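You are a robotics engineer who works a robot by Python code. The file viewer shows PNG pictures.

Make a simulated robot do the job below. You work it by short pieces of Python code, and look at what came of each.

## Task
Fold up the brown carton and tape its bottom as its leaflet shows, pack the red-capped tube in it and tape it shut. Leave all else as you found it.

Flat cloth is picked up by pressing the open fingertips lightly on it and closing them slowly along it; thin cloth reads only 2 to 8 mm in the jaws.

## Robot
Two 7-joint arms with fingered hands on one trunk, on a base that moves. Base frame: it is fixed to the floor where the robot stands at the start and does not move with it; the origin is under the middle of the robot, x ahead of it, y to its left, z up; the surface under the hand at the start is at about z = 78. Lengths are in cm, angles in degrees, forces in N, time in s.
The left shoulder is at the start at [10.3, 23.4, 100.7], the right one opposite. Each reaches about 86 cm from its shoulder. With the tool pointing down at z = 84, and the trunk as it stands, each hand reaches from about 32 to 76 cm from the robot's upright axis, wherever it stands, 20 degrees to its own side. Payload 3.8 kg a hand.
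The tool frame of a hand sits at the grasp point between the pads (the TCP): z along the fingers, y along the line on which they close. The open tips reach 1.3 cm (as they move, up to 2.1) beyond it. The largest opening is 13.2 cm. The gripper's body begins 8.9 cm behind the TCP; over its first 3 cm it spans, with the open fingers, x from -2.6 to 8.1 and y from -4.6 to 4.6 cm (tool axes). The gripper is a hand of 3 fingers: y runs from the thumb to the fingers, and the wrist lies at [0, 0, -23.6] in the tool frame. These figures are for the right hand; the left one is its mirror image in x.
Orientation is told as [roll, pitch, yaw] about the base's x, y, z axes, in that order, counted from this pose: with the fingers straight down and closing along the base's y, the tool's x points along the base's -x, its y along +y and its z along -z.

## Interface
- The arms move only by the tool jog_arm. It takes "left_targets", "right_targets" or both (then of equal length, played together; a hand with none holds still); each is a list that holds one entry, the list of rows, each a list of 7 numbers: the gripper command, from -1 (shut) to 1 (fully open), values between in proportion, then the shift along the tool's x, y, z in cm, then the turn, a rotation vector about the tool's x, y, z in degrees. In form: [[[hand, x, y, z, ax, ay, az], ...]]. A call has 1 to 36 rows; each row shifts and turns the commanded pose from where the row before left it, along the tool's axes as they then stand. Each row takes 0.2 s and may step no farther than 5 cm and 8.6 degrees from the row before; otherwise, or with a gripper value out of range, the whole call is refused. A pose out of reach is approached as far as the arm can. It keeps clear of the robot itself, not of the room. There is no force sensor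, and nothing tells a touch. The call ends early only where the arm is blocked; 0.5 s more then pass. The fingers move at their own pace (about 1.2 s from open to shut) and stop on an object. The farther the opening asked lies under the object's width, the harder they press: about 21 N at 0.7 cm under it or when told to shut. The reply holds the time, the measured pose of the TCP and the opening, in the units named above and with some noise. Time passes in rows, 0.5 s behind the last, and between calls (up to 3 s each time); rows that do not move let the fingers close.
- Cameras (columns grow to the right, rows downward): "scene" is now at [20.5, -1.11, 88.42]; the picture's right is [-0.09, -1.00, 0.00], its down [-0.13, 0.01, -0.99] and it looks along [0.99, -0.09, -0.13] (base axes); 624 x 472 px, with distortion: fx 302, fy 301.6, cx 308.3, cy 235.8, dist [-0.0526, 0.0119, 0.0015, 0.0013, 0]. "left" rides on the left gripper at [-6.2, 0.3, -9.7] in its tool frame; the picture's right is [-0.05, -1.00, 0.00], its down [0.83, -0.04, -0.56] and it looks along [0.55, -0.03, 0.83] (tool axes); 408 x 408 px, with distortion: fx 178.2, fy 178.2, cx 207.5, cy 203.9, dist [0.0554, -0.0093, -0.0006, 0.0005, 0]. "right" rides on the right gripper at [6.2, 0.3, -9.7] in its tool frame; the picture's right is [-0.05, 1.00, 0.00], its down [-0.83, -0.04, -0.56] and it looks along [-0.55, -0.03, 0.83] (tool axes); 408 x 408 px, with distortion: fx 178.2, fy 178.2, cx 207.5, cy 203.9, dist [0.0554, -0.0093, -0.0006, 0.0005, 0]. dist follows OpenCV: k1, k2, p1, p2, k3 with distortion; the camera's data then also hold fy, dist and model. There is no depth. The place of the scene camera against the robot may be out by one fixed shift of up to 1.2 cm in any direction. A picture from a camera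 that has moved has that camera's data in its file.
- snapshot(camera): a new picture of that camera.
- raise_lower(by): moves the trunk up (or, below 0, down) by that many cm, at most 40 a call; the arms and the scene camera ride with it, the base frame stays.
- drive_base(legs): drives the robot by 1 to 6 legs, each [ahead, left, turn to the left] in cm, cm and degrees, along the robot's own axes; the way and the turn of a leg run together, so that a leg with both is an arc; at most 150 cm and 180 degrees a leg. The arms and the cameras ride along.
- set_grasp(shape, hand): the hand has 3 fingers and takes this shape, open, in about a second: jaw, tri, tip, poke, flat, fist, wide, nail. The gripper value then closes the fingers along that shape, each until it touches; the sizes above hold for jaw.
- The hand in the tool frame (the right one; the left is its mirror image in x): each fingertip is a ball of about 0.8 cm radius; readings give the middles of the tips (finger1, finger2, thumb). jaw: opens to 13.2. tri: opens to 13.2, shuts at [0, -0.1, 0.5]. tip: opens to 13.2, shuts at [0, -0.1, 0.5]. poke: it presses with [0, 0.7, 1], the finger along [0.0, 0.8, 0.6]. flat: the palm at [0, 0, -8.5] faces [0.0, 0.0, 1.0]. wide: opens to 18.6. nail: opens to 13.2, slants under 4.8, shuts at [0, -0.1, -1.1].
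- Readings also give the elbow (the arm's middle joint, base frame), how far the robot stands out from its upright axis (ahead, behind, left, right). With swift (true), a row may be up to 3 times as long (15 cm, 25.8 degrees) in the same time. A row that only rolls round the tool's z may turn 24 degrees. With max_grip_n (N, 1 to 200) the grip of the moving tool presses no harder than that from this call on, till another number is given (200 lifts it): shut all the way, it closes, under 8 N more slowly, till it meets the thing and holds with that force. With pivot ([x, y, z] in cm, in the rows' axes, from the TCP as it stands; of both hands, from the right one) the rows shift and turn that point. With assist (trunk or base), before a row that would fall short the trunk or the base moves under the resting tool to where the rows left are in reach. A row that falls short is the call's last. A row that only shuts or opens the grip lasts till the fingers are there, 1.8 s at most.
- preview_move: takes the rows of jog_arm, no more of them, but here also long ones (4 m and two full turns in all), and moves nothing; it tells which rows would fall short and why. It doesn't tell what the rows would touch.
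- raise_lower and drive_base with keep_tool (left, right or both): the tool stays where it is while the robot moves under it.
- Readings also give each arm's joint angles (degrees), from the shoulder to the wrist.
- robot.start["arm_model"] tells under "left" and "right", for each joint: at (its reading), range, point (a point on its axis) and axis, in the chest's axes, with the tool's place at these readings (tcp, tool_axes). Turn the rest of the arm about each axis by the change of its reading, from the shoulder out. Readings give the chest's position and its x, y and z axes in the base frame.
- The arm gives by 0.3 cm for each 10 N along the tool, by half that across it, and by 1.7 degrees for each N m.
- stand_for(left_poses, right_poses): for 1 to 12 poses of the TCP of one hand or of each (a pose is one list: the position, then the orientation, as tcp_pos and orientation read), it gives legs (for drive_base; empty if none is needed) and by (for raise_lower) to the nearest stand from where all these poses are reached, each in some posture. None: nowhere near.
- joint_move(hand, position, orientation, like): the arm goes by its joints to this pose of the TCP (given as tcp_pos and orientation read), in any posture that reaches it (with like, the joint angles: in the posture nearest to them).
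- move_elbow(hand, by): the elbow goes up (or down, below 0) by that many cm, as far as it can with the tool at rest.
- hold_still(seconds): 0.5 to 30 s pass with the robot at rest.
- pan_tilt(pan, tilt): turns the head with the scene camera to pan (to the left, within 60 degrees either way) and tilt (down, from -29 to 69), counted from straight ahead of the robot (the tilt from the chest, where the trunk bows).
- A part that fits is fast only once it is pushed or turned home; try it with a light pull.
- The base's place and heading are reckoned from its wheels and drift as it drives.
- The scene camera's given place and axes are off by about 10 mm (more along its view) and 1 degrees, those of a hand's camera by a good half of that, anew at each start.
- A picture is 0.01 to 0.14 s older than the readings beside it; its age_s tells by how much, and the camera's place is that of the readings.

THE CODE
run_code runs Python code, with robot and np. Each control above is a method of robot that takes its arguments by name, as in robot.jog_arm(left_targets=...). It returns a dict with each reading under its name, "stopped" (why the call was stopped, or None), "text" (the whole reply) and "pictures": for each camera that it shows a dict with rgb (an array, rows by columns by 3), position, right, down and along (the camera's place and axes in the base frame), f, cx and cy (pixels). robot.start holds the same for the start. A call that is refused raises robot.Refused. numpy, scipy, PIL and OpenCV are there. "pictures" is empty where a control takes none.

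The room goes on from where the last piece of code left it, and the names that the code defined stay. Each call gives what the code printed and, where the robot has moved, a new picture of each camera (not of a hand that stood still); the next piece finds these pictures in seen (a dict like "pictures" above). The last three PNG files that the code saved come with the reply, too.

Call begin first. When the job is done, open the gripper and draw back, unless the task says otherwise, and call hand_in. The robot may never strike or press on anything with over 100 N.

Request:
begin()

```text
The code runs in /workdir/runs/start0.
t: 0.0
left_tcp_pos: [53.13, 25.62, 97.32]
left_orientation: [0.0, 0.0, 0.0]
left_width: 13.19
left_shape: jaw
left_fingertips: [[-1.14, 7.42, 0.43], [1.22, 7.42, 0.51], [0.03, -7.48, 0.38]]
left_joint angles: [121.1, 73.6, -53.8, 91.5, -77.6, 115.2, -39.6]
left_elbow: [33.7, 44.24, 107.69]
right_tcp_pos: [40.66, -16.88, 104.14]
right_orientation: [0.0, 0.0, 0.0]
right_width: 13.18
right_shape: jaw
right_fingertips: [[1.18, 7.44, 0.5], [-1.21, 7.36, 0.52], [0.09, -7.47, 0.36]]
right_joint angles: [137.2, 71.8, -55.6, 108.9, 123.5, -115.2, -10.6]
right_elbow: [33.37, -42.25, 114.02]
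trunk travel left (down, up): [-30.0, 18.2]
robot x, y, heading: [0.03, 0.12, -0.1]
stands out: [61.9, 28.9, 51.7, 49.3]
chest position: [5.51, 0.06, 100.14]
chest axes: [[0.8433, 0.0, -0.5375], [0.0, 1.0, 0.0], [0.5375, 0.0, 0.8433]]
head pan, tilt: [-5.3, 7.4]
at 0 s; pictures: scene, right, left
```

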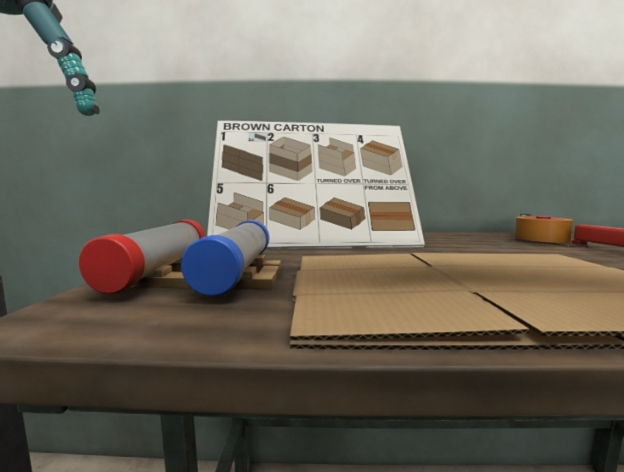

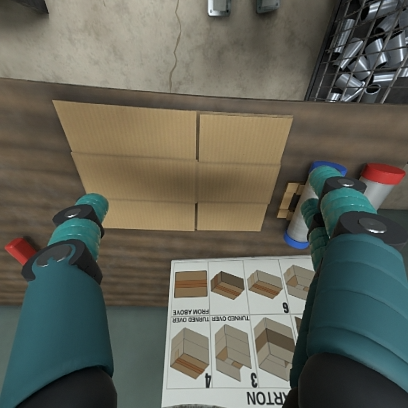

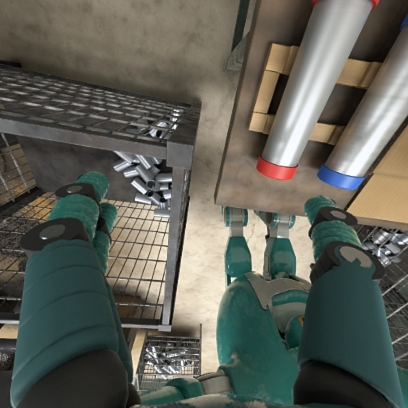

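```python
import numpy as np, cv2
from PIL import Image
s=robot.start
for k,v in s.items():
    if k not in('pictures','text'): print(k,':',v)
for k,v in s['pictures'].items():
    print(k,{a:(b if a!='rgb' else b.shape) for a,b in v.items()})
im=s['pictures']['scene']['rgb']
Image.fromarray(im[110:255,195:435]).resize((1440,870),Image.LANCZOS).save('leaf.png')
print([m for m in dir(robot) if not m.startswith('_')])
```

```text
stopped : None
t : 0.0
left_tcp_pos : [53.13, 25.62, 97.32]
left_orientation : [0.0, 0.0, 0.0]
left_width : 13.19
left_shape : jaw
left_fingertips : [[-1.14, 7.42, 0.43], [1.22, 7.42, 0.51], [0.03, -7.48, 0.38]]
left_joint angles : [121.1, 73.6, -53.8, 91.5, -77.6, 115.2, -39.6]
left_elbow : [33.7, 44.24, 107.69]
right_tcp_pos : [40.66, -16.88, 104.14]
right_orientation : [0.0, 0.0, 0.0]
right_width : 13.18
right_shape : jaw
right_fingertips : [[1.18, 7.44, 0.5], [-1.21, 7.36, 0.52], [0.09, -7.47, 0.36]]
right_joint angles : [137.2, 71.8, -55.6, 108.9, 123.5, -115.2, -10.6]
right_elbow : [33.37, -42.25, 114.02]
trunk travel left (down, up) : [-30.0, 18.2]
robot x, y, heading : [0.03, 0.12, -0.1]
stands out : [61.9, 28.9, 51.7, 49.3]
chest position : [5.51, 0.06, 100.14]
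chest axes : [[0.8433, 0.0, -0.5375], [0.0, 1.0, 0.0], [0.5375, 0.0, 0.8433]]
head pan, tilt : [-5.3, 7.4]
arm_model : {'left': {'at': [121.07, 73.56, -53.8, 91.47, -77.64, 115.16, -39.64], 'range': [[-66.0, 170.0], [-23.0, 147.0], [-147.0, 147.0], [2.0, 144.0], [-164.0, 164.0], [-115.0, 115.0], [-172.0, 172.0]], 'point': [[2.0, 17.39, 0.0], [3.75, 23.38, 2.95], [8.34, 30.25, 7.98], [19.84, 44.29, 21.71], [23.73, 39.7, 29.67], [28.95, 25.6, 43.21], [31.91, 25.6, 38.57]], 'axis': [[0.0, -0.9553, -0.2955], [-0.5162, -0.2531, 0.8182], [-0.4744, -0.7109, -0.5192], [0.8377, -0.1833, -0.5145], [-0.2583, 0.697, -0.669], [0.6494, 0.638, 0.4139], [-0.5376, 0.0001, 0.8432]], 'slides': [False, False, False, False, False, False, False], 'tcp': [41.66, 25.6, 23.28], 'tool_axes': [[-0.8432, 0.0, -0.5376], [0.0, 1.0, -0.0001], [0.5376, -0.0001, -0.8432]]}, 'right': {'at': [137.24, 71.85, -55.65, 108.95, 123.51, -115.17, -10.65], 'range': [[-66.0, 170.0], [-23.0, 147.0], [-147.0, 147.0], [2.0, 144.0], [-164.0, 164.0], [-115.0, 115.0], [-172.0, 172.0]], 'point': [[2.0, -17.39, 0.0], [3.39, -23.25, 3.38], [7.18, -29.57, 9.64], [16.17, -42.21, 26.29], [16.49, -34.88, 33.05], [14.73, -16.89, 42.15], [17.68, -16.89, 37.51]], 'axis': [[0.0, -0.9553, 0.2955], [0.7342, -0.2006, -0.6486], [0.3927, -0.6538, 0.6468], [-0.9186, -0.2461, 0.3091], [-0.0869, 0.8891, 0.4494], [0.8286, -0.186, 0.5281], [0.5376, 0.0005, -0.8432]], 'slides': [False, False, False, False, False, False, False], 'tcp': [27.43, -16.88, 22.22], 'tool_axes': [[-0.8432, 0.0012, -0.5376], [0.0008, 1.0, 0.001], [0.5376, 0.0005, -0.8432]]}}
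scene {'position': array([20.5 , -1.11, 88.42]), 'right': array([-0.093 , -0.9957,  0.    ]), 'down': array([-0.128 ,  0.0119, -0.9917]), 'along': array([ 0.9874, -0.0922, -0.1285]), 'f': 302.0, 'cx': 308.3, 'cy': 235.8, 'fy': 301.6, 'dist': array([-0.0526,  0.0119,  0.0015,  0.0013,  0.    ]), 'model': 'radial', 'age_s': 0.097, 'rgb': (472, 624, 3)}
right {'position': array([ 34.35, -16.56, 113.83]), 'right': array([5.260e-02, 9.986e-01, 2.000e-04]), 'down': array([ 0.8304, -0.0439,  0.5554]), 'along': array([ 0.5546, -0.029 , -0.8316]), 'f': 178.2, 'cx': 207.5, 'cy': 203.9, 'fy': 178.2, 'dist': array([ 0.0554, -0.0093, -0.0006,  0.0005,  0.    ]), 'model': 'radial', 'age_s': 0.099, 'rgb': (408, 408, 3)}
left {'position': array([ 59.4 ,  25.87, 107.15]), 'right': array([ 5.160e-02, -9.986e-01,  3.000e-04]), 'down': array([-0.8297, -0.0427,  0.5565]), 'along': array([-0.5558, -0.0289, -0.8309]), 'f': 178.2, 'cx': 207.5, 'cy': 203.9, 'fy': 178.2, 'dist': array([ 0.0554, -0.0093, -0.0006,  0.0005,  0.    ]), 'model': 'radial', 'age_s': 0.094, 'rgb': (408, 408, 3)}
['Refused', 'start']
at 0 s; pictures: leaf.png
```

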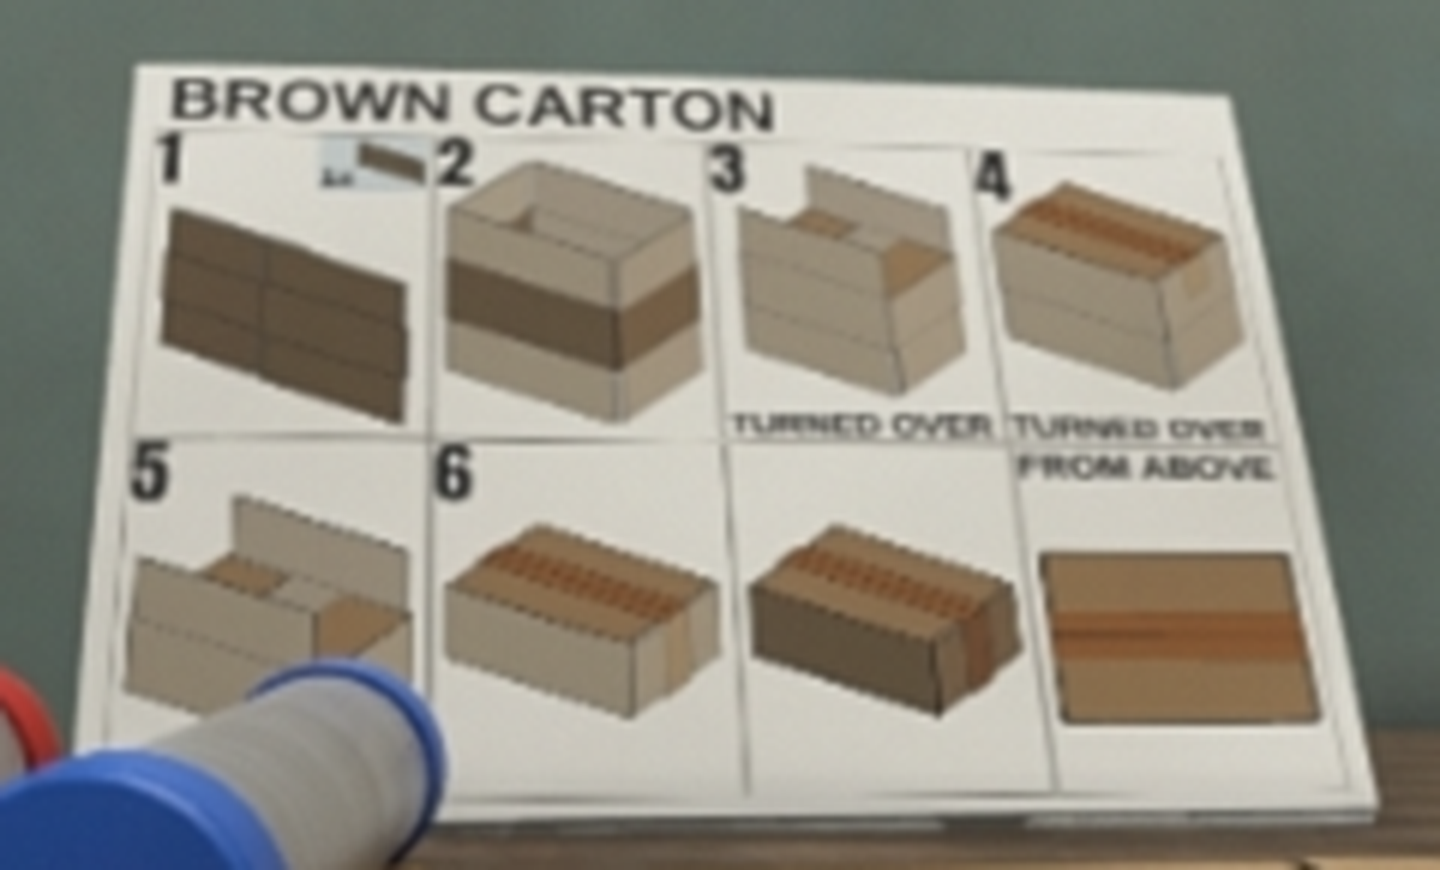

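```python
import time
def save(p,name,scale=2):
    im=Image.fromarray(p['rgb']); im.resize((int(im.width*scale),int(im.height*scale)),Image.LANCZOS).save(name)
r=robot.pan_tilt(pan=-35,tilt=15)
print(r['text'])
print(r['pictures'].keys())
r=robot.snapshot(camera='scene'); A=r['pictures']['scene']; save(A,'a.png')
r=robot.pan_tilt(pan=30,tilt=15)
r=robot.snapshot(camera='scene'); B=r['pictures']['scene']; save(B,'b.png')
```

```text
t: 1.3
left_tcp_pos: [53.13, 25.62, 97.32]
left_orientation: [0.0, 0.0, 0.0]
left_width: 13.19
left_shape: jaw
left_fingertips: [[-1.14, 7.42, 0.43], [1.22, 7.42, 0.51], [0.03, -7.48, 0.38]]
left_joint angles: [121.1, 73.6, -53.8, 91.5, -77.6, 115.2, -39.6]
left_elbow: [33.7, 44.24, 107.69]
right_tcp_pos: [40.66, -16.88, 104.14]
right_orientation: [0.0, 0.0, 0.0]
right_width: 13.18
right_shape: jaw
right_fingertips: [[1.18, 7.44, 0.5], [-1.21, 7.36, 0.52], [0.09, -7.47, 0.36]]
right_joint angles: [137.2, 71.8, -55.6, 108.9, 123.5, -115.2, -10.6]
right_elbow: [33.37, -42.25, 114.02]
trunk travel left (down, up): [-30.0, 18.2]
robot x, y, heading: [0.03, 0.12, -0.1]
stands out: [61.9, 28.9, 51.7, 49.3]
chest position: [5.51, 0.06, 100.14]
chest axes: [[0.8432, 0.0, -0.5375], [0.0, 1.0, 0.0], [0.5375, 0.0, 0.8432]]
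head pan, tilt: [-34.2, 14.9]
dict_keys([])
at 3 s; pictures: scene, a.png, b.png
```

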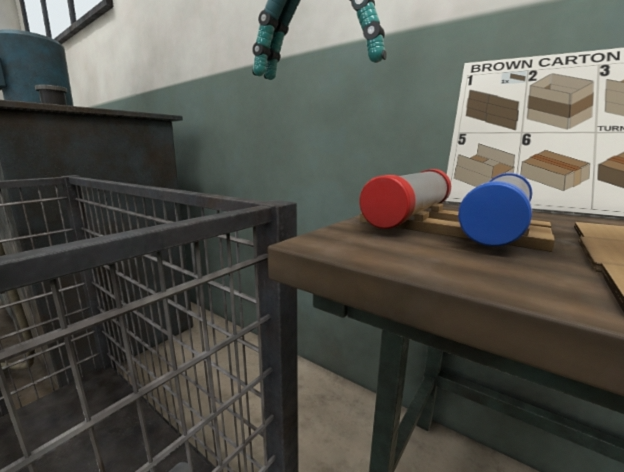

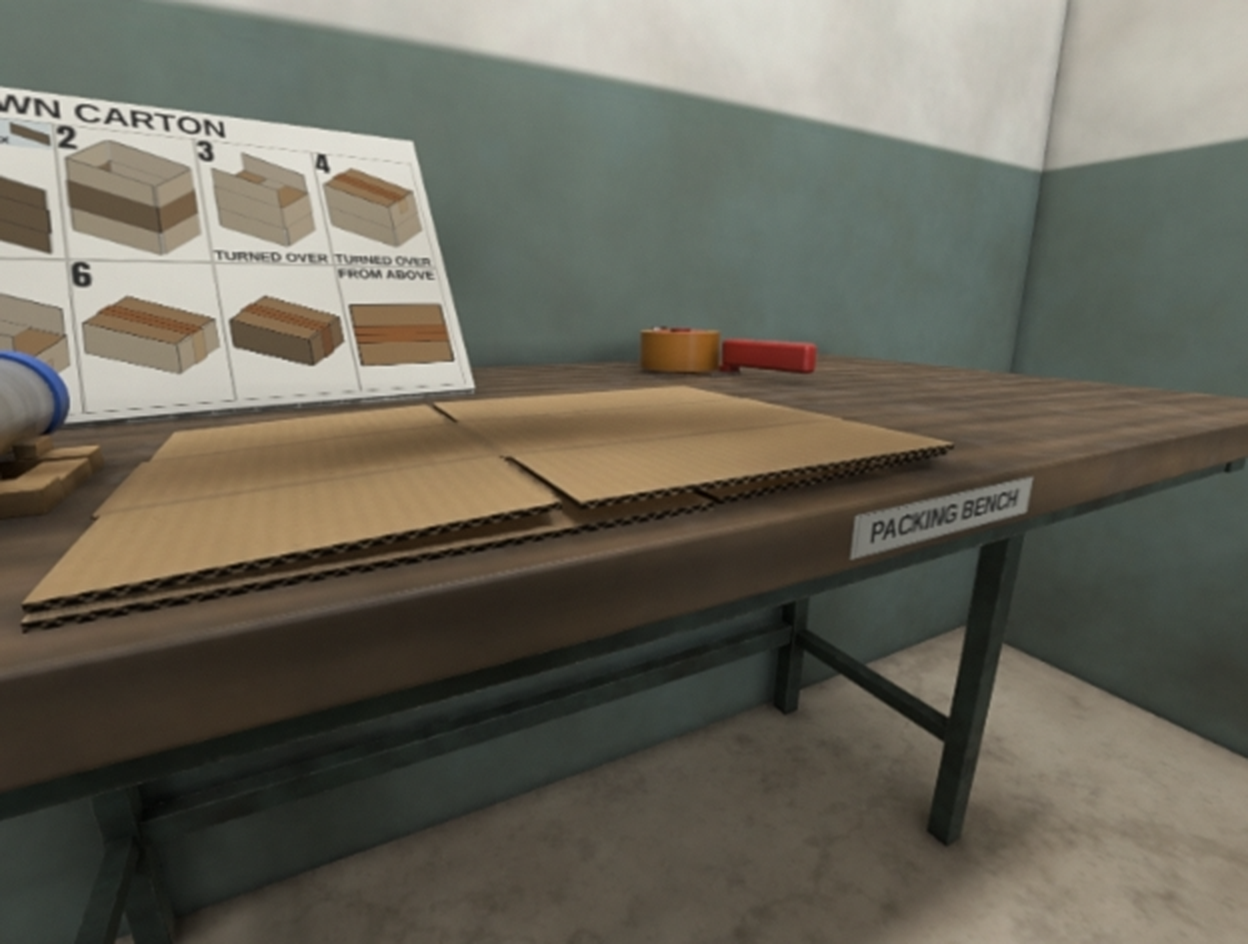

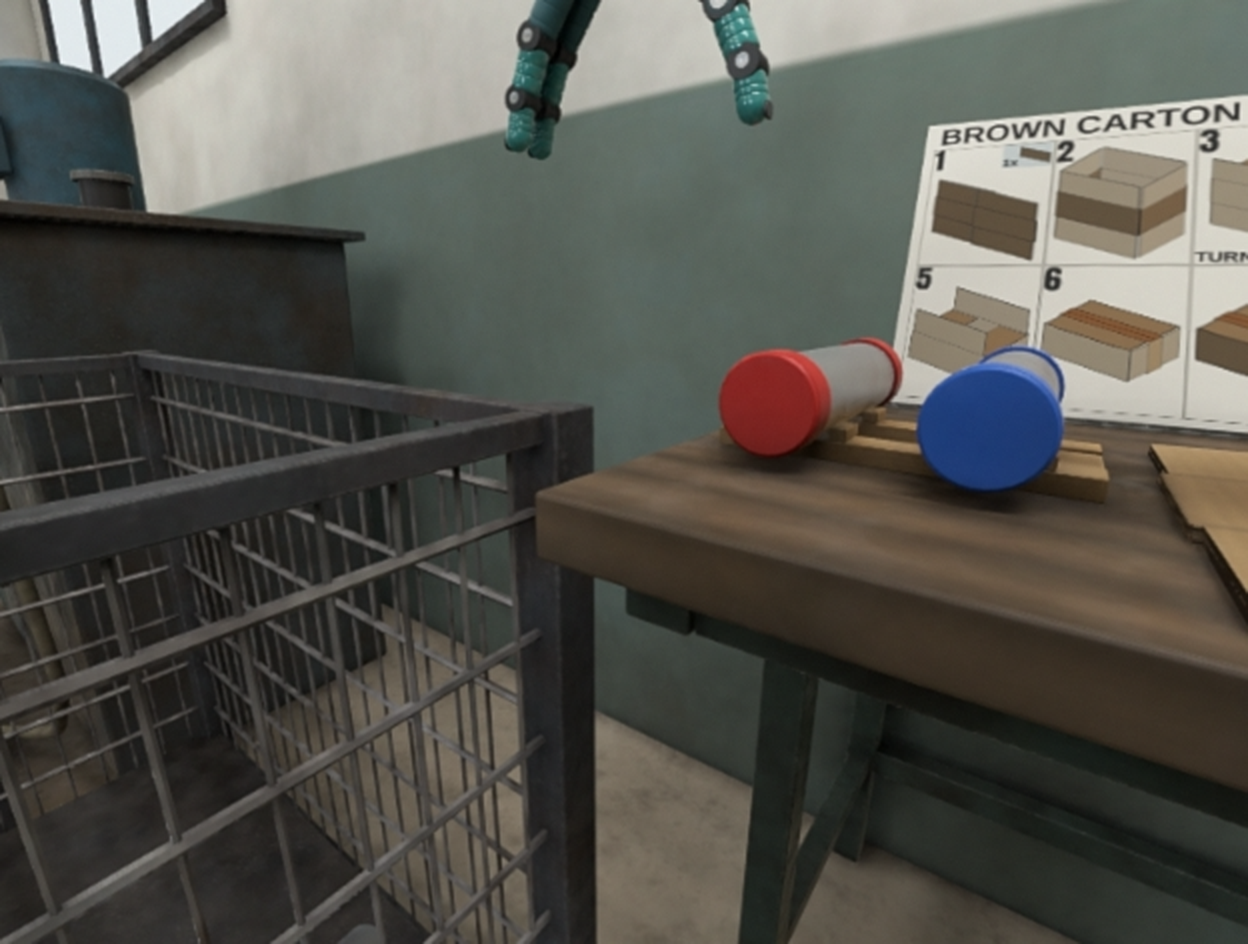

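```python
lib = r'''
import numpy as np, cv2, time
from PIL import Image, ImageDraw
from scipy.spatial.transform import Rotation as Rot, Slerp
R0=np.diag([-1.,1,-1])
def o2R(o): return Rot.from_euler('xyz',o,degrees=True).as_matrix()@R0
def R2o(R): return Rot.from_matrix(R@R0.T).as_euler('xyz',degrees=True)
def Rax(ax,deg):
    ax=np.array(ax,float); return Rot.from_rotvec(ax/np.linalg.norm(ax)*np.radians(deg)).as_matrix()
def unit(v):
    v=np.array(v,float); return v/np.linalg.norm(v)
def Rzy(z,y):
    z=unit(z); y=np.array(y,float); y=unit(y-z*(y@z)); return np.c_[np.cross(y,z),y,z]
def Kof(p): return np.array([[p['f'],0,p['cx']],[0,p.get('fy',p['f']),p['cy']],[0,0,1.]])
def Rc(p):
    M=np.array([p['right'],p['down'],p['along']],float)
    u,_,vt=np.linalg.svd(M); return u@vt
def ray(p,u,v):
    n=cv2.undistortPointsIter(np.array([[[u,v]]],float),Kof(p),np.array(p['dist'],float),None,None,(3,100,1e-9))[0,0]
    d=Rc(p).T@np.array([n[0],n[1],1.]); return np.array(p['position'],float),d/np.linalg.norm(d)
def hit(p,u,v,z=78,axis=2):
    o,d=ray(p,u,v); return o+d*(z-o[axis])/d[axis]
def hitpl(p,u,v,p0,n):
    o,d=ray(p,u,v); n=np.array(n,float); return o+d*((np.array(p0)-o)@n)/(d@n)
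def proj(p,X):
    X=np.atleast_2d(np.array(X,float)); c=(X-p['position'])@Rc(p).T
    uv,_=cv2.projectPoints(c,np.zeros(3),np.zeros(3),Kof(p),np.array(p['dist'],float)); return uv[:,0]
def tri(*obs):
    A=np.zeros((3,3)); b=np.zeros(3); rs=[]
    for p,u,v in obs:
        o,d=ray(p,u,v); M=np.eye(3)-np.outer(d,d); A+=M; b+=M@o; rs.append((o,M))
    X=np.linalg.solve(A,b); return X,[round(float(np.linalg.norm(M@(X-o))),2) for o,M in rs]
def save(p,name,scale=2):
    im=Image.fromarray(p['rgb']); im.resize((int(im.width*scale),int(im.height*scale)),Image.LANCZOS).save(name)
def crop(p,name,box,scale=4,grid=20,pts=None,gain=1.0):
    x0,y0,x1,y1=box
    a=np.clip(p['rgb'].astype(float)*gain,0,255).astype(np.uint8)
    im=Image.fromarray(a).crop(box).resize((int((x1-x0)*scale),int((y1-y0)*scale)),Image.BICUBIC)
    d=ImageDraw.Draw(im)
    if grid:
        for x in range((x0//grid+1)*grid,x1,grid):
            X=(x+.5-x0)*scale; d.line([X,0,X,8],fill=(255,255,0)); d.text((X+2,8),str(x),fill=(255,255,0))
            for y in range((y0//grid+1)*grid,y1,grid):
                Y=(y+.5-y0)*scale; d.line([X-2,Y,X+2,Y],fill=(0,255,255)); d.line([X,Y-2,X,Y+2],fill=(0,255,255))
        for y in range((y0//grid+1)*grid,y1,grid):
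            Y=(y+.5-y0)*scale; d.line([0,Y,8,Y],fill=(255,255,0)); d.text((10,Y-5),str(y),fill=(255,255,0))
    if pts is not None:
        for u,v in proj(p,pts):
            X=(u+.5-x0)*scale;Y=(v+.5-y0)*scale; d.ellipse([X-3,Y-3,X+3,Y+3],outline=(255,0,255))
    im.save(name)
def ortho(p,name,xr,yr,z,ppc=20,grid=5,gain=1.0):
    # top view: up = +x, left = +y
    xs=np.arange(xr[1],xr[0],-1/ppc); ys=np.arange(yr[1],yr[0],-1/ppc)
    X,Y=np.meshgrid(xs,ys,indexing='ij'); P=np.c_[X.ravel(),Y.ravel(),np.full(X.size,z)]
    c=(P-p['position'])@Rc(p).T; x=c[:,0]/c[:,2]; y=c[:,1]/c[:,2]; r2=x*x+y*y
    k1,k2,p1,p2,k3=p['dist']; s=1+k1*r2+k2*r2*r2
    u=(x*s+2*p1*x*y+p2*(r2+2*x*x))*p['f']+p['cx']; v=(y*s+p1*(r2+2*y*y)+2*p2*x*y)*p.get('fy',p['f'])+p['cy']
    bad=(c[:,2]<=0)|(r2>3.5); u[bad]=-9
    a=cv2.remap(p['rgb'],u.reshape(X.shape).astype('f4'),v.reshape(X.shape).astype('f4'),cv2.INTER_CUBIC)
    im=Image.fromarray(np.clip(a*float(gain),0,255).astype(np.uint8)); d=ImageDraw.Draw(im)
    if grid:
        for gx in np.arange(np.ceil(xr[0]/grid)*grid,xr[1],grid):
            V=(xr[1]-gx)*ppc; d.text((2,V-5),'%g'%gx,fill=(255,255,0))
            for gy in np.arange(np.ceil(yr[0]/grid)*grid,yr[1],grid):
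                U=(yr[1]-gy)*ppc; d.line([U-3,V,U+3,V],fill=(0,255,255)); d.line([U,V-3,U,V+3],fill=(0,255,255))
        for gy in np.arange(np.ceil(yr[0]/grid)*grid,yr[1],grid):
            d.text(((yr[1]-gy)*ppc-6,2),'%g'%gy,fill=(255,255,0))
    im.save(name)
'''
open('lib.py','w').write(lib); exec(lib)
np.set_printoptions(precision=2,suppress=True,linewidth=160)
robot.pan_tilt(pan=-20,tilt=30)
r=robot.raise_lower(by=18)
print(r['text'])
r=robot.snapshot(camera='scene'); A=r['pictures']['scene']; save(A,'a.png'); print(A['position'],A['along'])
```

```text
t: 7.5
left_tcp_pos: [53.28, 25.72, 115.11]
left_orientation: [0.3, 0.2, 0.0]
left_width: 13.19
left_shape: jaw
left_fingertips: [[-1.14, 7.42, 0.43], [1.22, 7.42, 0.51], [0.03, -7.48, 0.38]]
left_joint angles: [99.1, 57.2, -57.9, 70.6, -85.0, 112.4, -52.6]
left_elbow: [29.83, 40.11, 127.5]
right_tcp_pos: [40.82, -16.78, 121.76]
right_orientation: [0.2, 0.4, -0.1]
right_width: 13.18
right_shape: jaw
right_fingertips: [[1.18, 7.44, 0.5], [-1.21, 7.36, 0.52], [0.09, -7.47, 0.36]]
right_joint angles: [107.7, 60.3, -54.9, 95.1, 113.6, -115.2, -22.8]
right_elbow: [27.87, -40.0, 131.78]
trunk travel left (down, up): [-48.0, 0.2]
robot x, y, heading: [0.04, 0.12, -0.1]
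stands out: [62.1, 28.0, 47.1, 47.4]
chest position: [-1.42, -0.05, 118.22]
chest axes: [[0.9911, 0.0, -0.1333], [0.0, 1.0, 0.0001], [0.1333, -0.0001, 0.9911]]
head pan, tilt: [-20.0, 30.0]
[ 21.67  -3.9  105.17] [ 0.81 -0.3  -0.5 ]
at 7 s; pictures: scene, right, left, a.png
```

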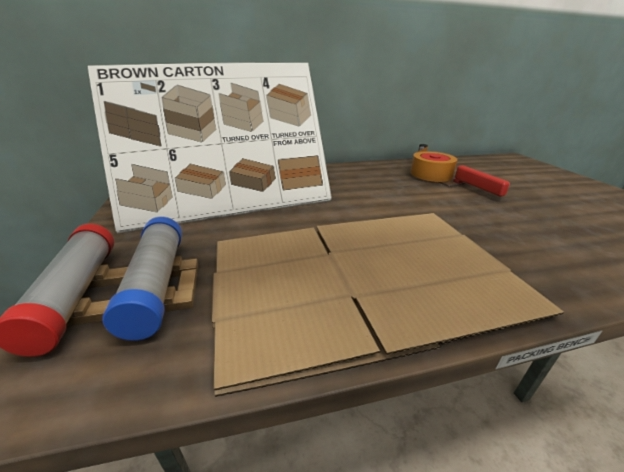

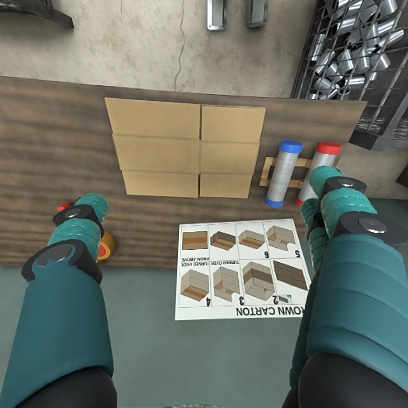

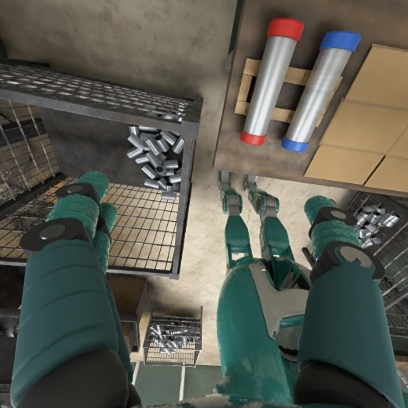

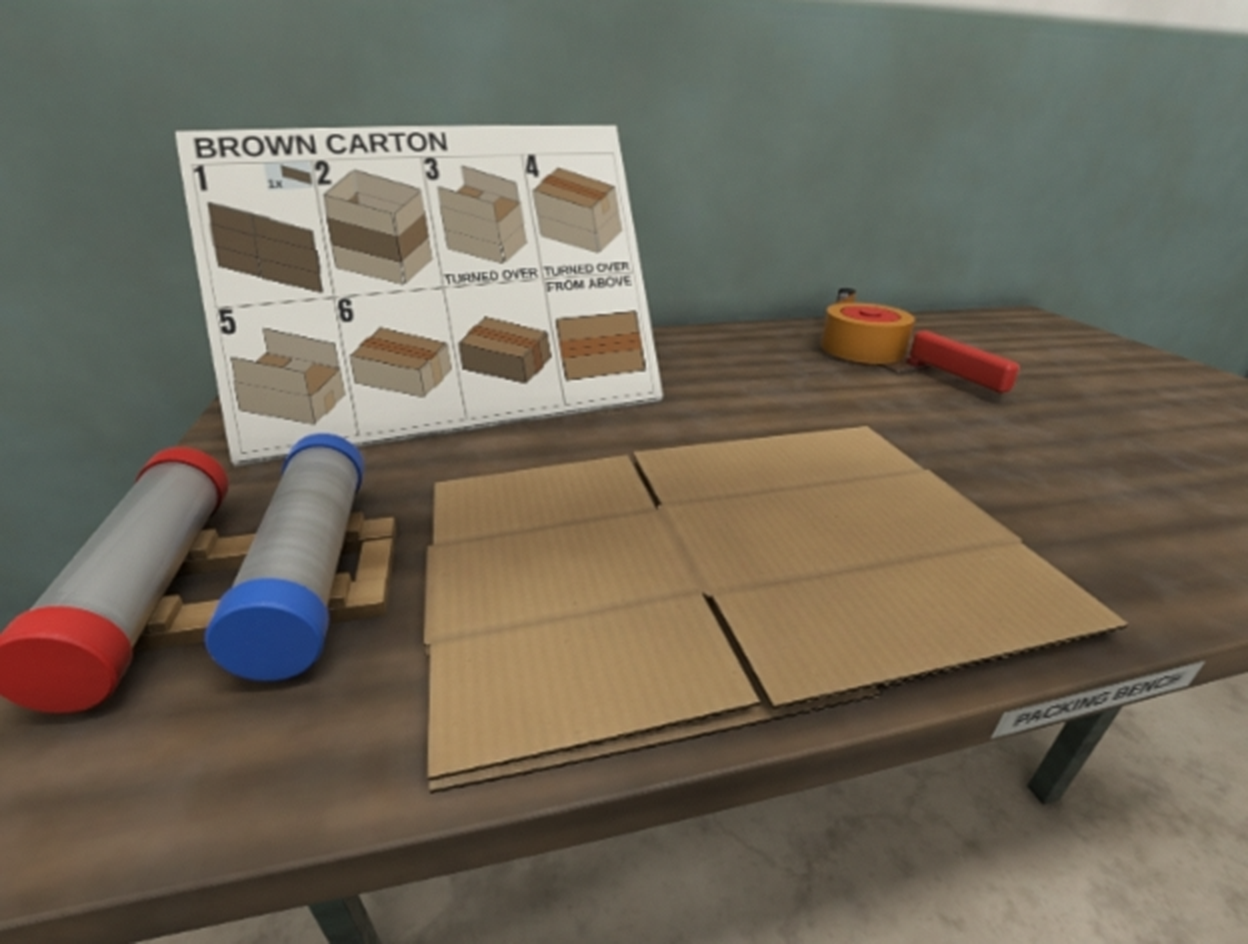

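```python
R1=seen['right']; L1=seen['left']; S1=A; S0=robot.start['pictures']['scene']; Rr0=robot.start['pictures']['right']
ortho(S1,'a.png',(30,90),(-65,30),78.8,ppc=14)
ortho(Rr0,'b.png',(30,90),(-65,30),78.8,ppc=14)
ortho(R1,'c.png',(30,90),(-65,30),78.8,ppc=14)
```

```text
at 7 s; pictures: a.png, b.png, c.png
```

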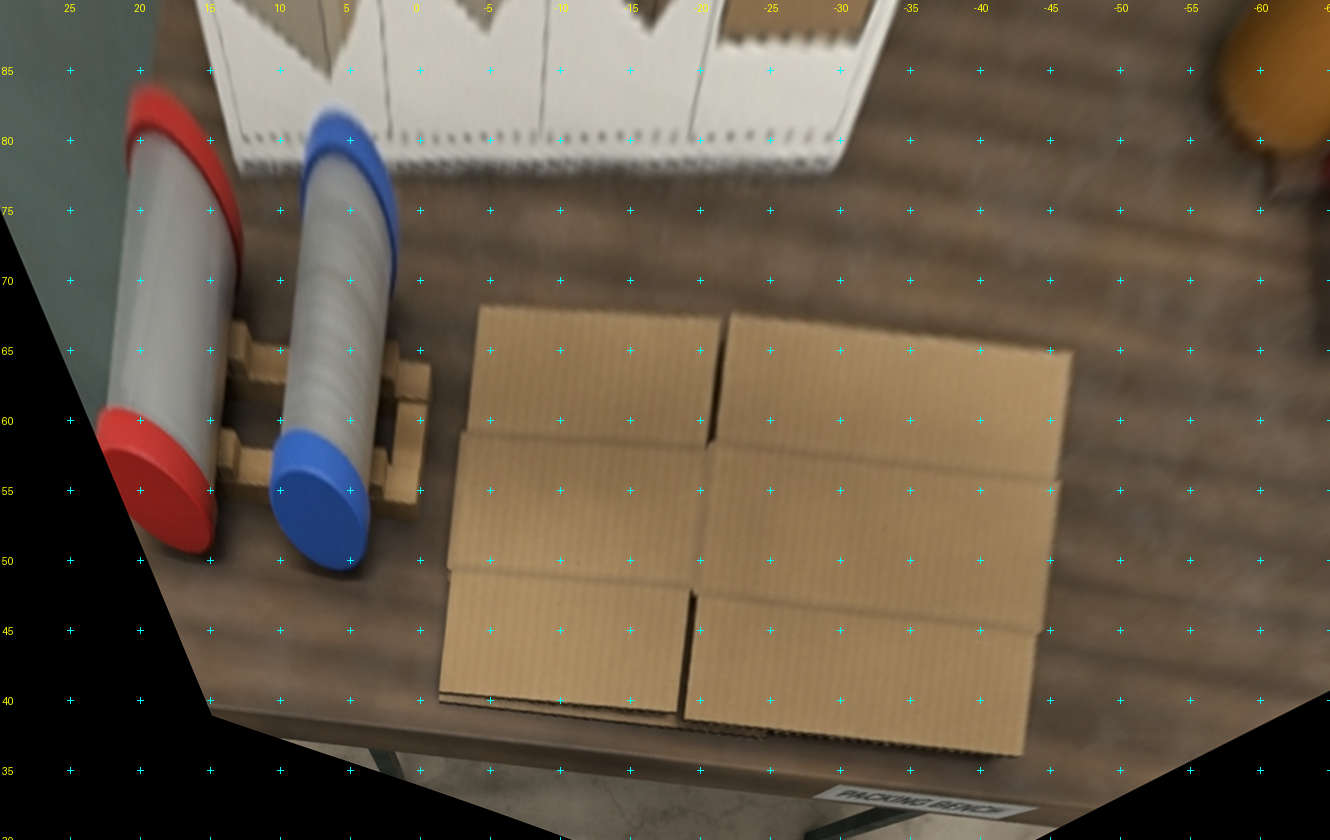

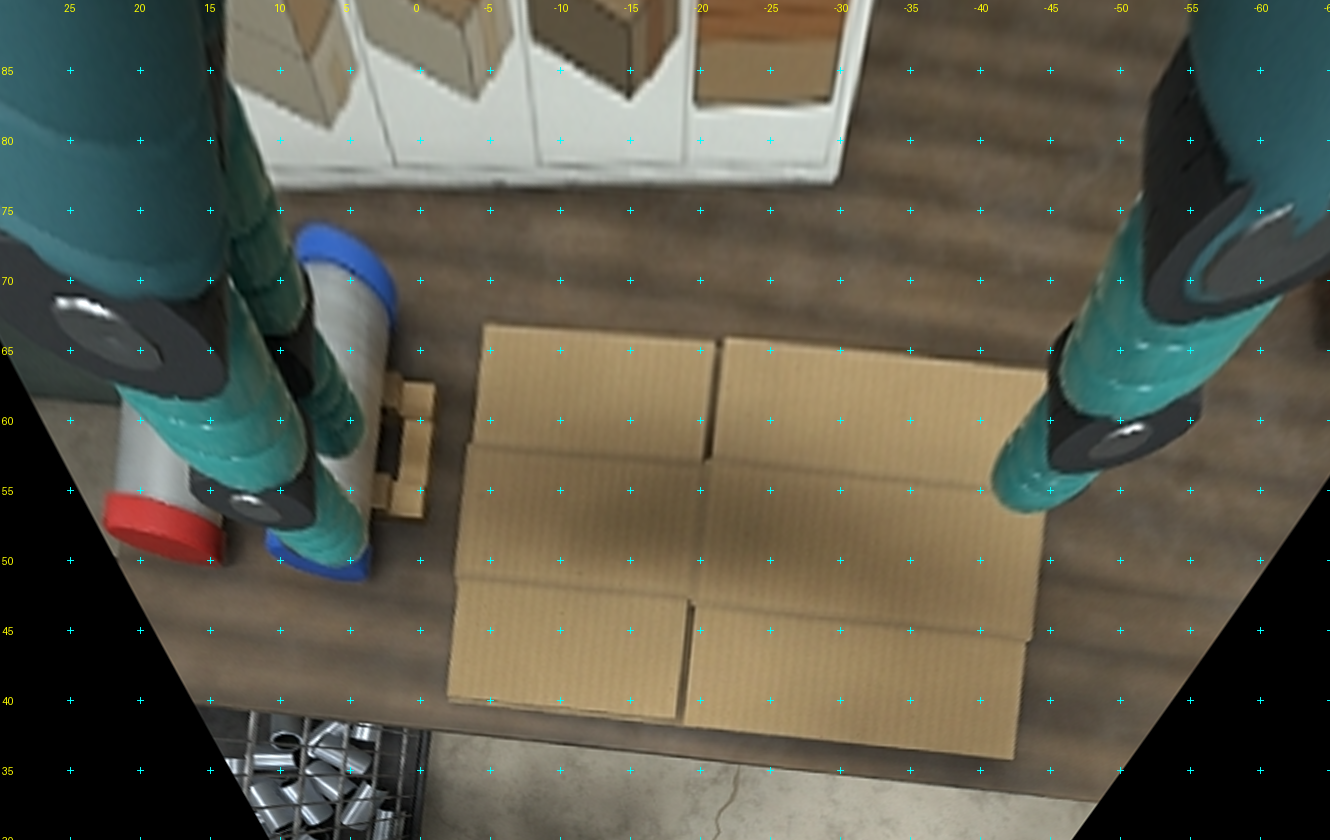

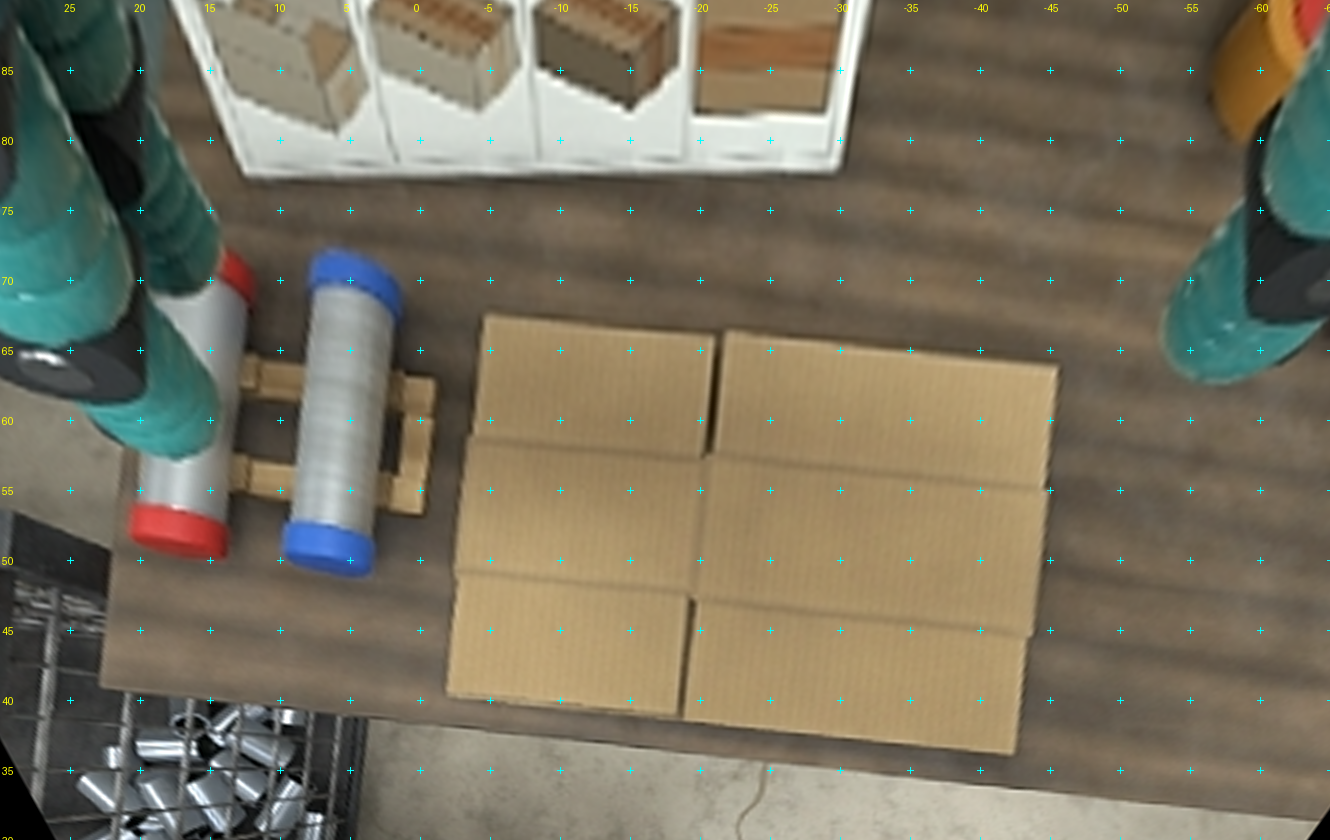

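```python
lib2 = r'''
from scipy.optimize import least_squares
ST={}; CMD={}; GR={'left':1.0,'right':1.0}; LOG=[]
def upd(r,sync=()):
    ST.update({k:v for k,v in r.items() if k!='pictures'})
    for h in sync: CMD[h]=meas(h)
    return r
def meas(h): return np.array(ST[h+'_tcp_pos'],float),o2R(ST[h+'_orientation'])
def show(hs=('left','right')):
    for h in hs:
        p,R=meas(h); e=p-CMD[h][0]; er=np.degrees(Rot.from_matrix(R@CMD[h][1].T).as_rotvec())
        print(h[0].upper(),'p',p,'z',R[:,2],'y',R[:,1],'w',ST[h+'_width'],'err',e,er.round(1),'q',ST[h+'_joint angles'])
def snap(c):
    r=robot.snapshot(camera=c); 
    if 'left_tcp_pos' in r: upd(r)
    return r['pictures'][c]
def nsteps(a,b,v,w):
    d=np.linalg.norm(b[0]-a[0]); ang=np.degrees(Rot.from_matrix(a[1].T@b[1]).magnitude())
    return max(1,int(np.ceil(d/v-1e-6)),int(np.ceil(ang/w-1e-6)))
def interp(a,b,n):
    rv=Rot.from_matrix(a[1].T@b[1]).as_rotvec()
    return [(a[0]+(b[0]-a[0])*i/n,a[1]@Rot.from_rotvec(rv*i/n).as_matrix()) for i in range(1,n+1)]
def torows(a,poses,gs):
    rows=[]
    for (p,R),g in zip(poses,gs):
        rows.append([float(g)]+[float(x) for x in a[1].T@(p-a[0])]+[float(x) for x in np.degrees(Rot.from_matrix(a[1].T@R).as_rotvec())]); a=(p,R)
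    return rows
def play(P,G=None,verbose=True,**kw):
    # P: {hand:[poses]} equal length ; G: {hand:[g]}
    G=G or {}; n=len(next(iter(P.values())))
    for i in range(0,n,36):
        args={}
        for h in P:
            gs=G.get(h,[GR[h]]*n)[i:i+36]
            args[h+'_targets']=[torows(CMD[h],P[h][i:i+36],gs)]
        r=upd(robot.jog_arm(**args,**kw))
        for h in P:
            CMD[h]=P[h][i:i+36][-1]; GR[h]=args[h+'_targets'][0][-1][0]
        extra=[l for l in r['text'].split('\n') if l.split(':')[0] not in KEYS]
        if extra: print('NOTE',extra)
        if r['stopped']:
            print('STOPPED',r['stopped']); show(P.keys())
            for h in P: CMD[h]=meas(h)
            return False
    if verbose: show(P.keys())
    return True
def PR(h,t,prev=None):
    prev=prev or CMD[h]
    if isinstance(t,tuple): p,R=t
    else: p,R=t,None
    return (prev[0] if p is None else np.array(p,float), prev[1] if R is None else np.array(R,float))
def go(L=None,R=None,gl=None,gr=None,v=3.0,w=7.0,**kw):
    # L,R: target or list of targets; target = (p,Rm) tuple or np.array position
    T={}
    for h,t in(('left',L),('right',R)):
        if t is not None: T[h]=t if isinstance(t,list) else [t]
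    m=max(len(t) for t in T.values()); P={h:[] for h in T}; cur={h:CMD[h] for h in T}
    for k in range(m):
        tg={h:PR(h,T[h][min(k,len(T[h])-1)],cur[h]) for h in T}
        n=max(nsteps(cur[h],tg[h],v,w) for h in T)
        for h in T: P[h]+=interp(cur[h],tg[h],n); cur[h]=tg[h]
    n=len(next(iter(P.values()))); G={}
    if gl is not None: G['left']=[gl]*n
    if gr is not None: G['right']=[gr]*n
    return play(P,G,**kw)
def grip(h,g,n=1,**kw):
    return play({h:[CMD[h]]*n},{h:[g]*n},**kw)
def g4(w): return float(np.clip(w/13.2*2-1,-1,1))
def A3(*a): return np.array(a,float)
def rel(h,d): return (CMD[h][0]+np.array(d,float),CMD[h][1])
def jm(h,p,R,like=None):
    kw={} if like is None else {'like':[float(x) for x in like]}
    r=upd(robot.joint_move(hand=h,position=[float(x) for x in p],orientation=[float(x) for x in R2o(R)],**kw))
    extra=[l for l in r['text'].split('\n') if l.split(':')[0] not in KEYS]
    if extra or r['stopped']: print('NOTE',extra,r['stopped'])
    CMD[h]=(np.array(p,float),R); show([h])
    if np.linalg.norm(meas(h)[0]-p)>0.3 or r['stopped']: CMD[h]=meas(h)
def pv(h,ts,v=3,w=7):
    ts=ts if isinstance(ts,list) else [ts]; cur=CMD[h]; P=[]
    for t in ts: cur=PR(h,t,cur); P.append(cur)
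    r=robot.preview_move(**{h+'_targets':[torows(CMD[h],P,[GR[h]]*len(P))]}); print(r['text'])
AM=robot.start['arm_model']
def chest(): return np.array(ST['chest position'],float),np.array(ST['chest axes'],float).T
def fk(h,q,ch=None,pts=False):
    m=AM[h]; c,C=ch or chest(); R=np.eye(3); t=np.zeros(3); J=[]
    for i in range(7):
        p=np.array(m['point'][i]); J.append(R@p+t)
        Ri=Rax(m['axis'][i],q[i]-m['at'][i]); t=R@(p-Ri@p)+t; R=R@Ri
    P=c+C@(R@np.array(m['tcp'])+t); Rm=C@R@np.array(m['tool_axes']).T
    if pts: return P,Rm,np.array([c+C@j for j in J])
    return P,Rm
def ik(h,p,R,q0=None,ch=None,reg=0.003,margin=1):
    q0=np.array(q0 if q0 is not None else ST[h+'_joint angles'],float); rg=np.array(AM[h]['range'])
    lo,hi=rg[:,0]+margin,rg[:,1]-margin; ch=ch or chest()
    def f(q):
        P,Rm=fk(h,q,ch); return np.r_[P-p,20*Rot.from_matrix(Rm@R.T).as_rotvec(),reg*(q-q0)]
    s=least_squares(f,np.clip(q0,lo+1e-3,hi-1e-3),bounds=(lo,hi),max_nfev=60,x_scale=30)
    return s.x,float(np.linalg.norm(s.fun[:6]))
def ikall(h,p,R,n=12,ch=None,seed=0):
    rg=np.array(AM[h]['range']); rs=np.random.RandomState(seed); out=[]
    for i in range(n):
        q0=rs.uniform(rg[:,0],rg[:,1])*0.7+0.3*rg.mean(1)
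        q,e=ik(h,p,R,q0,ch,reg=0.001)
        if e<0.15: out.append((float(np.min(np.minimum(q-rg[:,0],rg[:,1]-q))),q))
    out.sort(key=lambda x:-x[0]); return out
'''
open('lib2.py','w').write(lib2); exec(lib2)
r=upd(robot.hold_still(seconds=0.5),('left','right'))
KEYS=set(l.split(':')[0] for l in r['text'].split('\n'))
print(KEYS)
for h in('left','right'):
    print(fk(h,ST[h+'_joint angles'],pts=True)); print(meas(h))
```

```text
{'left_width', 'left_joint angles', 'right_elbow', 'chest position', 't', 'right_tcp_pos', 'right_width', 'right_joint angles', 'head pan, tilt', 'stands out', 'left_elbow', 'left_shape', 'right_fingertips', 'right_shape', 'trunk travel left (down, up)', 'left_tcp_pos', 'right_orientation', 'robot x, y, heading', 'left_orientation', 'chest axes', 'left_fingertips'}
(array([ 53.17,  25.7 , 115.22]), array([[-1.,  0., -0.],
       [ 0.,  1.,  0.],
       [ 0.,  0., -1.]]), array([[  0.38,  17.45, 117.96],
       [  2.68,  23.66, 119.92],
       [ 10.32,  29.25, 121.88],
       [ 29.63,  39.95, 127.41],
       [ 38.37,  37.  , 131.24],
       [ 53.28,  25.65, 138.86],
       [ 53.26,  25.66, 133.36]]))
(array([ 53.2 ,  25.58, 115.26]), array([[-1., -0., -0.],
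       [-0.,  1.,  0.],
       [ 0.,  0., -1.]]))
(array([ 40.61, -16.83, 122.02]), array([[-1.,  0., -0.],
       [ 0.,  1., -0.],
       [ 0., -0., -1.]]), array([[  0.38, -17.33, 117.96],
       [  2.65, -23.45, 120.22],
       [  9.84, -29.12, 123.32],
       [ 27.86, -40.05, 131.89],
       [ 33.54, -33.65, 137.01],
       [ 40.7 , -16.8 , 145.65],
       [ 40.67, -16.81, 140.15]]))
(array([ 40.68, -16.81, 122.14]), array([[-1.  ,  0.  , -0.01],
       [ 0.  ,  1.  ,  0.  ],
       [ 0.01,  0.  , -1.  ]]))
at 8 s; pictures: scene
```

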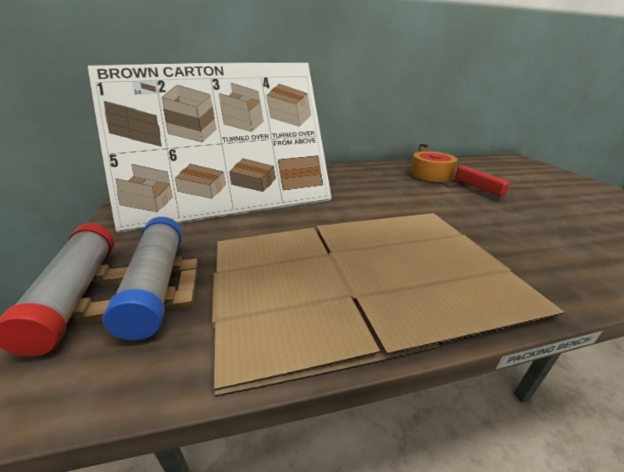

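```python
T1=(A3(58,-10,108),o2R([0,-35,0]))
pv('right',T1)
T2=(A3(60,-55,100),o2R([0,-15,-25]))
pv('right',[T1,T2])
```

```text
every row is in reach
right fingertips at the last pose, as now bent (base frame): [[57.3, -2.6, 107.0], [59.2, -2.6, 108.4], [58.2, -17.5, 107.8]]
every row is in reach
right fingertips at the last pose, as now bent (base frame): [[62.3, -47.9, 99.4], [64.4, -48.9, 100.0], [57.0, -61.9, 99.8]]
at 8 s; pictures: scene
```

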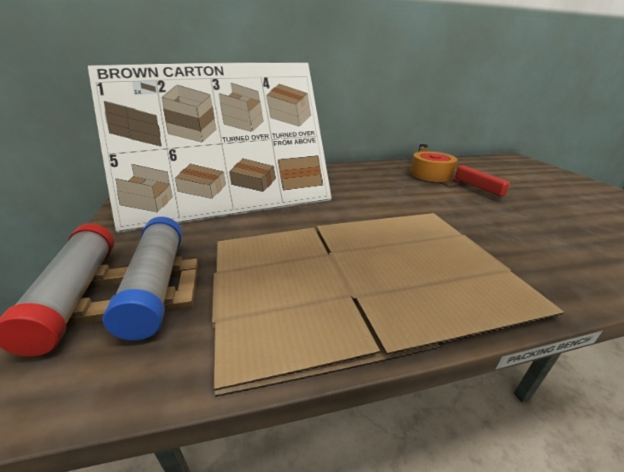

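```python
T1=(A3(66,-10,96),o2R([0,-35,0]))
go(R=[(A3(55,-12,108),o2R([0,-30,0])),T1])
P1=snap('right'); Image.fromarray(P1['rgb'][::-1,::-1]).resize((1224,1224),Image.LANCZOS).save('a.png')
go(R=[(A3(55,-30,102),o2R([0,-20,-10])),(A3(66,-58,96),o2R([0,-10,-25]))])
P2=snap('right'); crop(P2,'b.png',(0,0,408,408),3)
```

```text
NOTE ["right joints allow a turn about the tool's z of: [270.0, -150.0]"]
R p [ 66.07 -10.09  96.18] z [ 0.58 -0.   -0.82] y [-0.  1. -0.] w 13.18 err [ 0.07 -0.09  0.18] [-0.2 -0.3  0.2] q [88.9, 39.9, -77.2, 78.2, 58.5, -65.9, -25.3]
NOTE ['right hand out of reach, approached as far as the arm can: row 17 (row 17: the arm is stretched; short by 1.0 cm and 1.0 degrees)', "right joints allow a turn about the tool's z of: [260.0, -80.0]"]
R p [ 63.62 -52.01  97.44] z [ 0.2  -0.08 -0.98] y [0.36 0.93 0.  ] w 13.18 err [-2.38  5.99  1.44] [-0.8 -2.4  3.6] q [87.4, 50.4, -71.2, 14.7, 90.7, -78.2, -86.2]
at 15 s; pictures: scene, right, a.png, b.png
```

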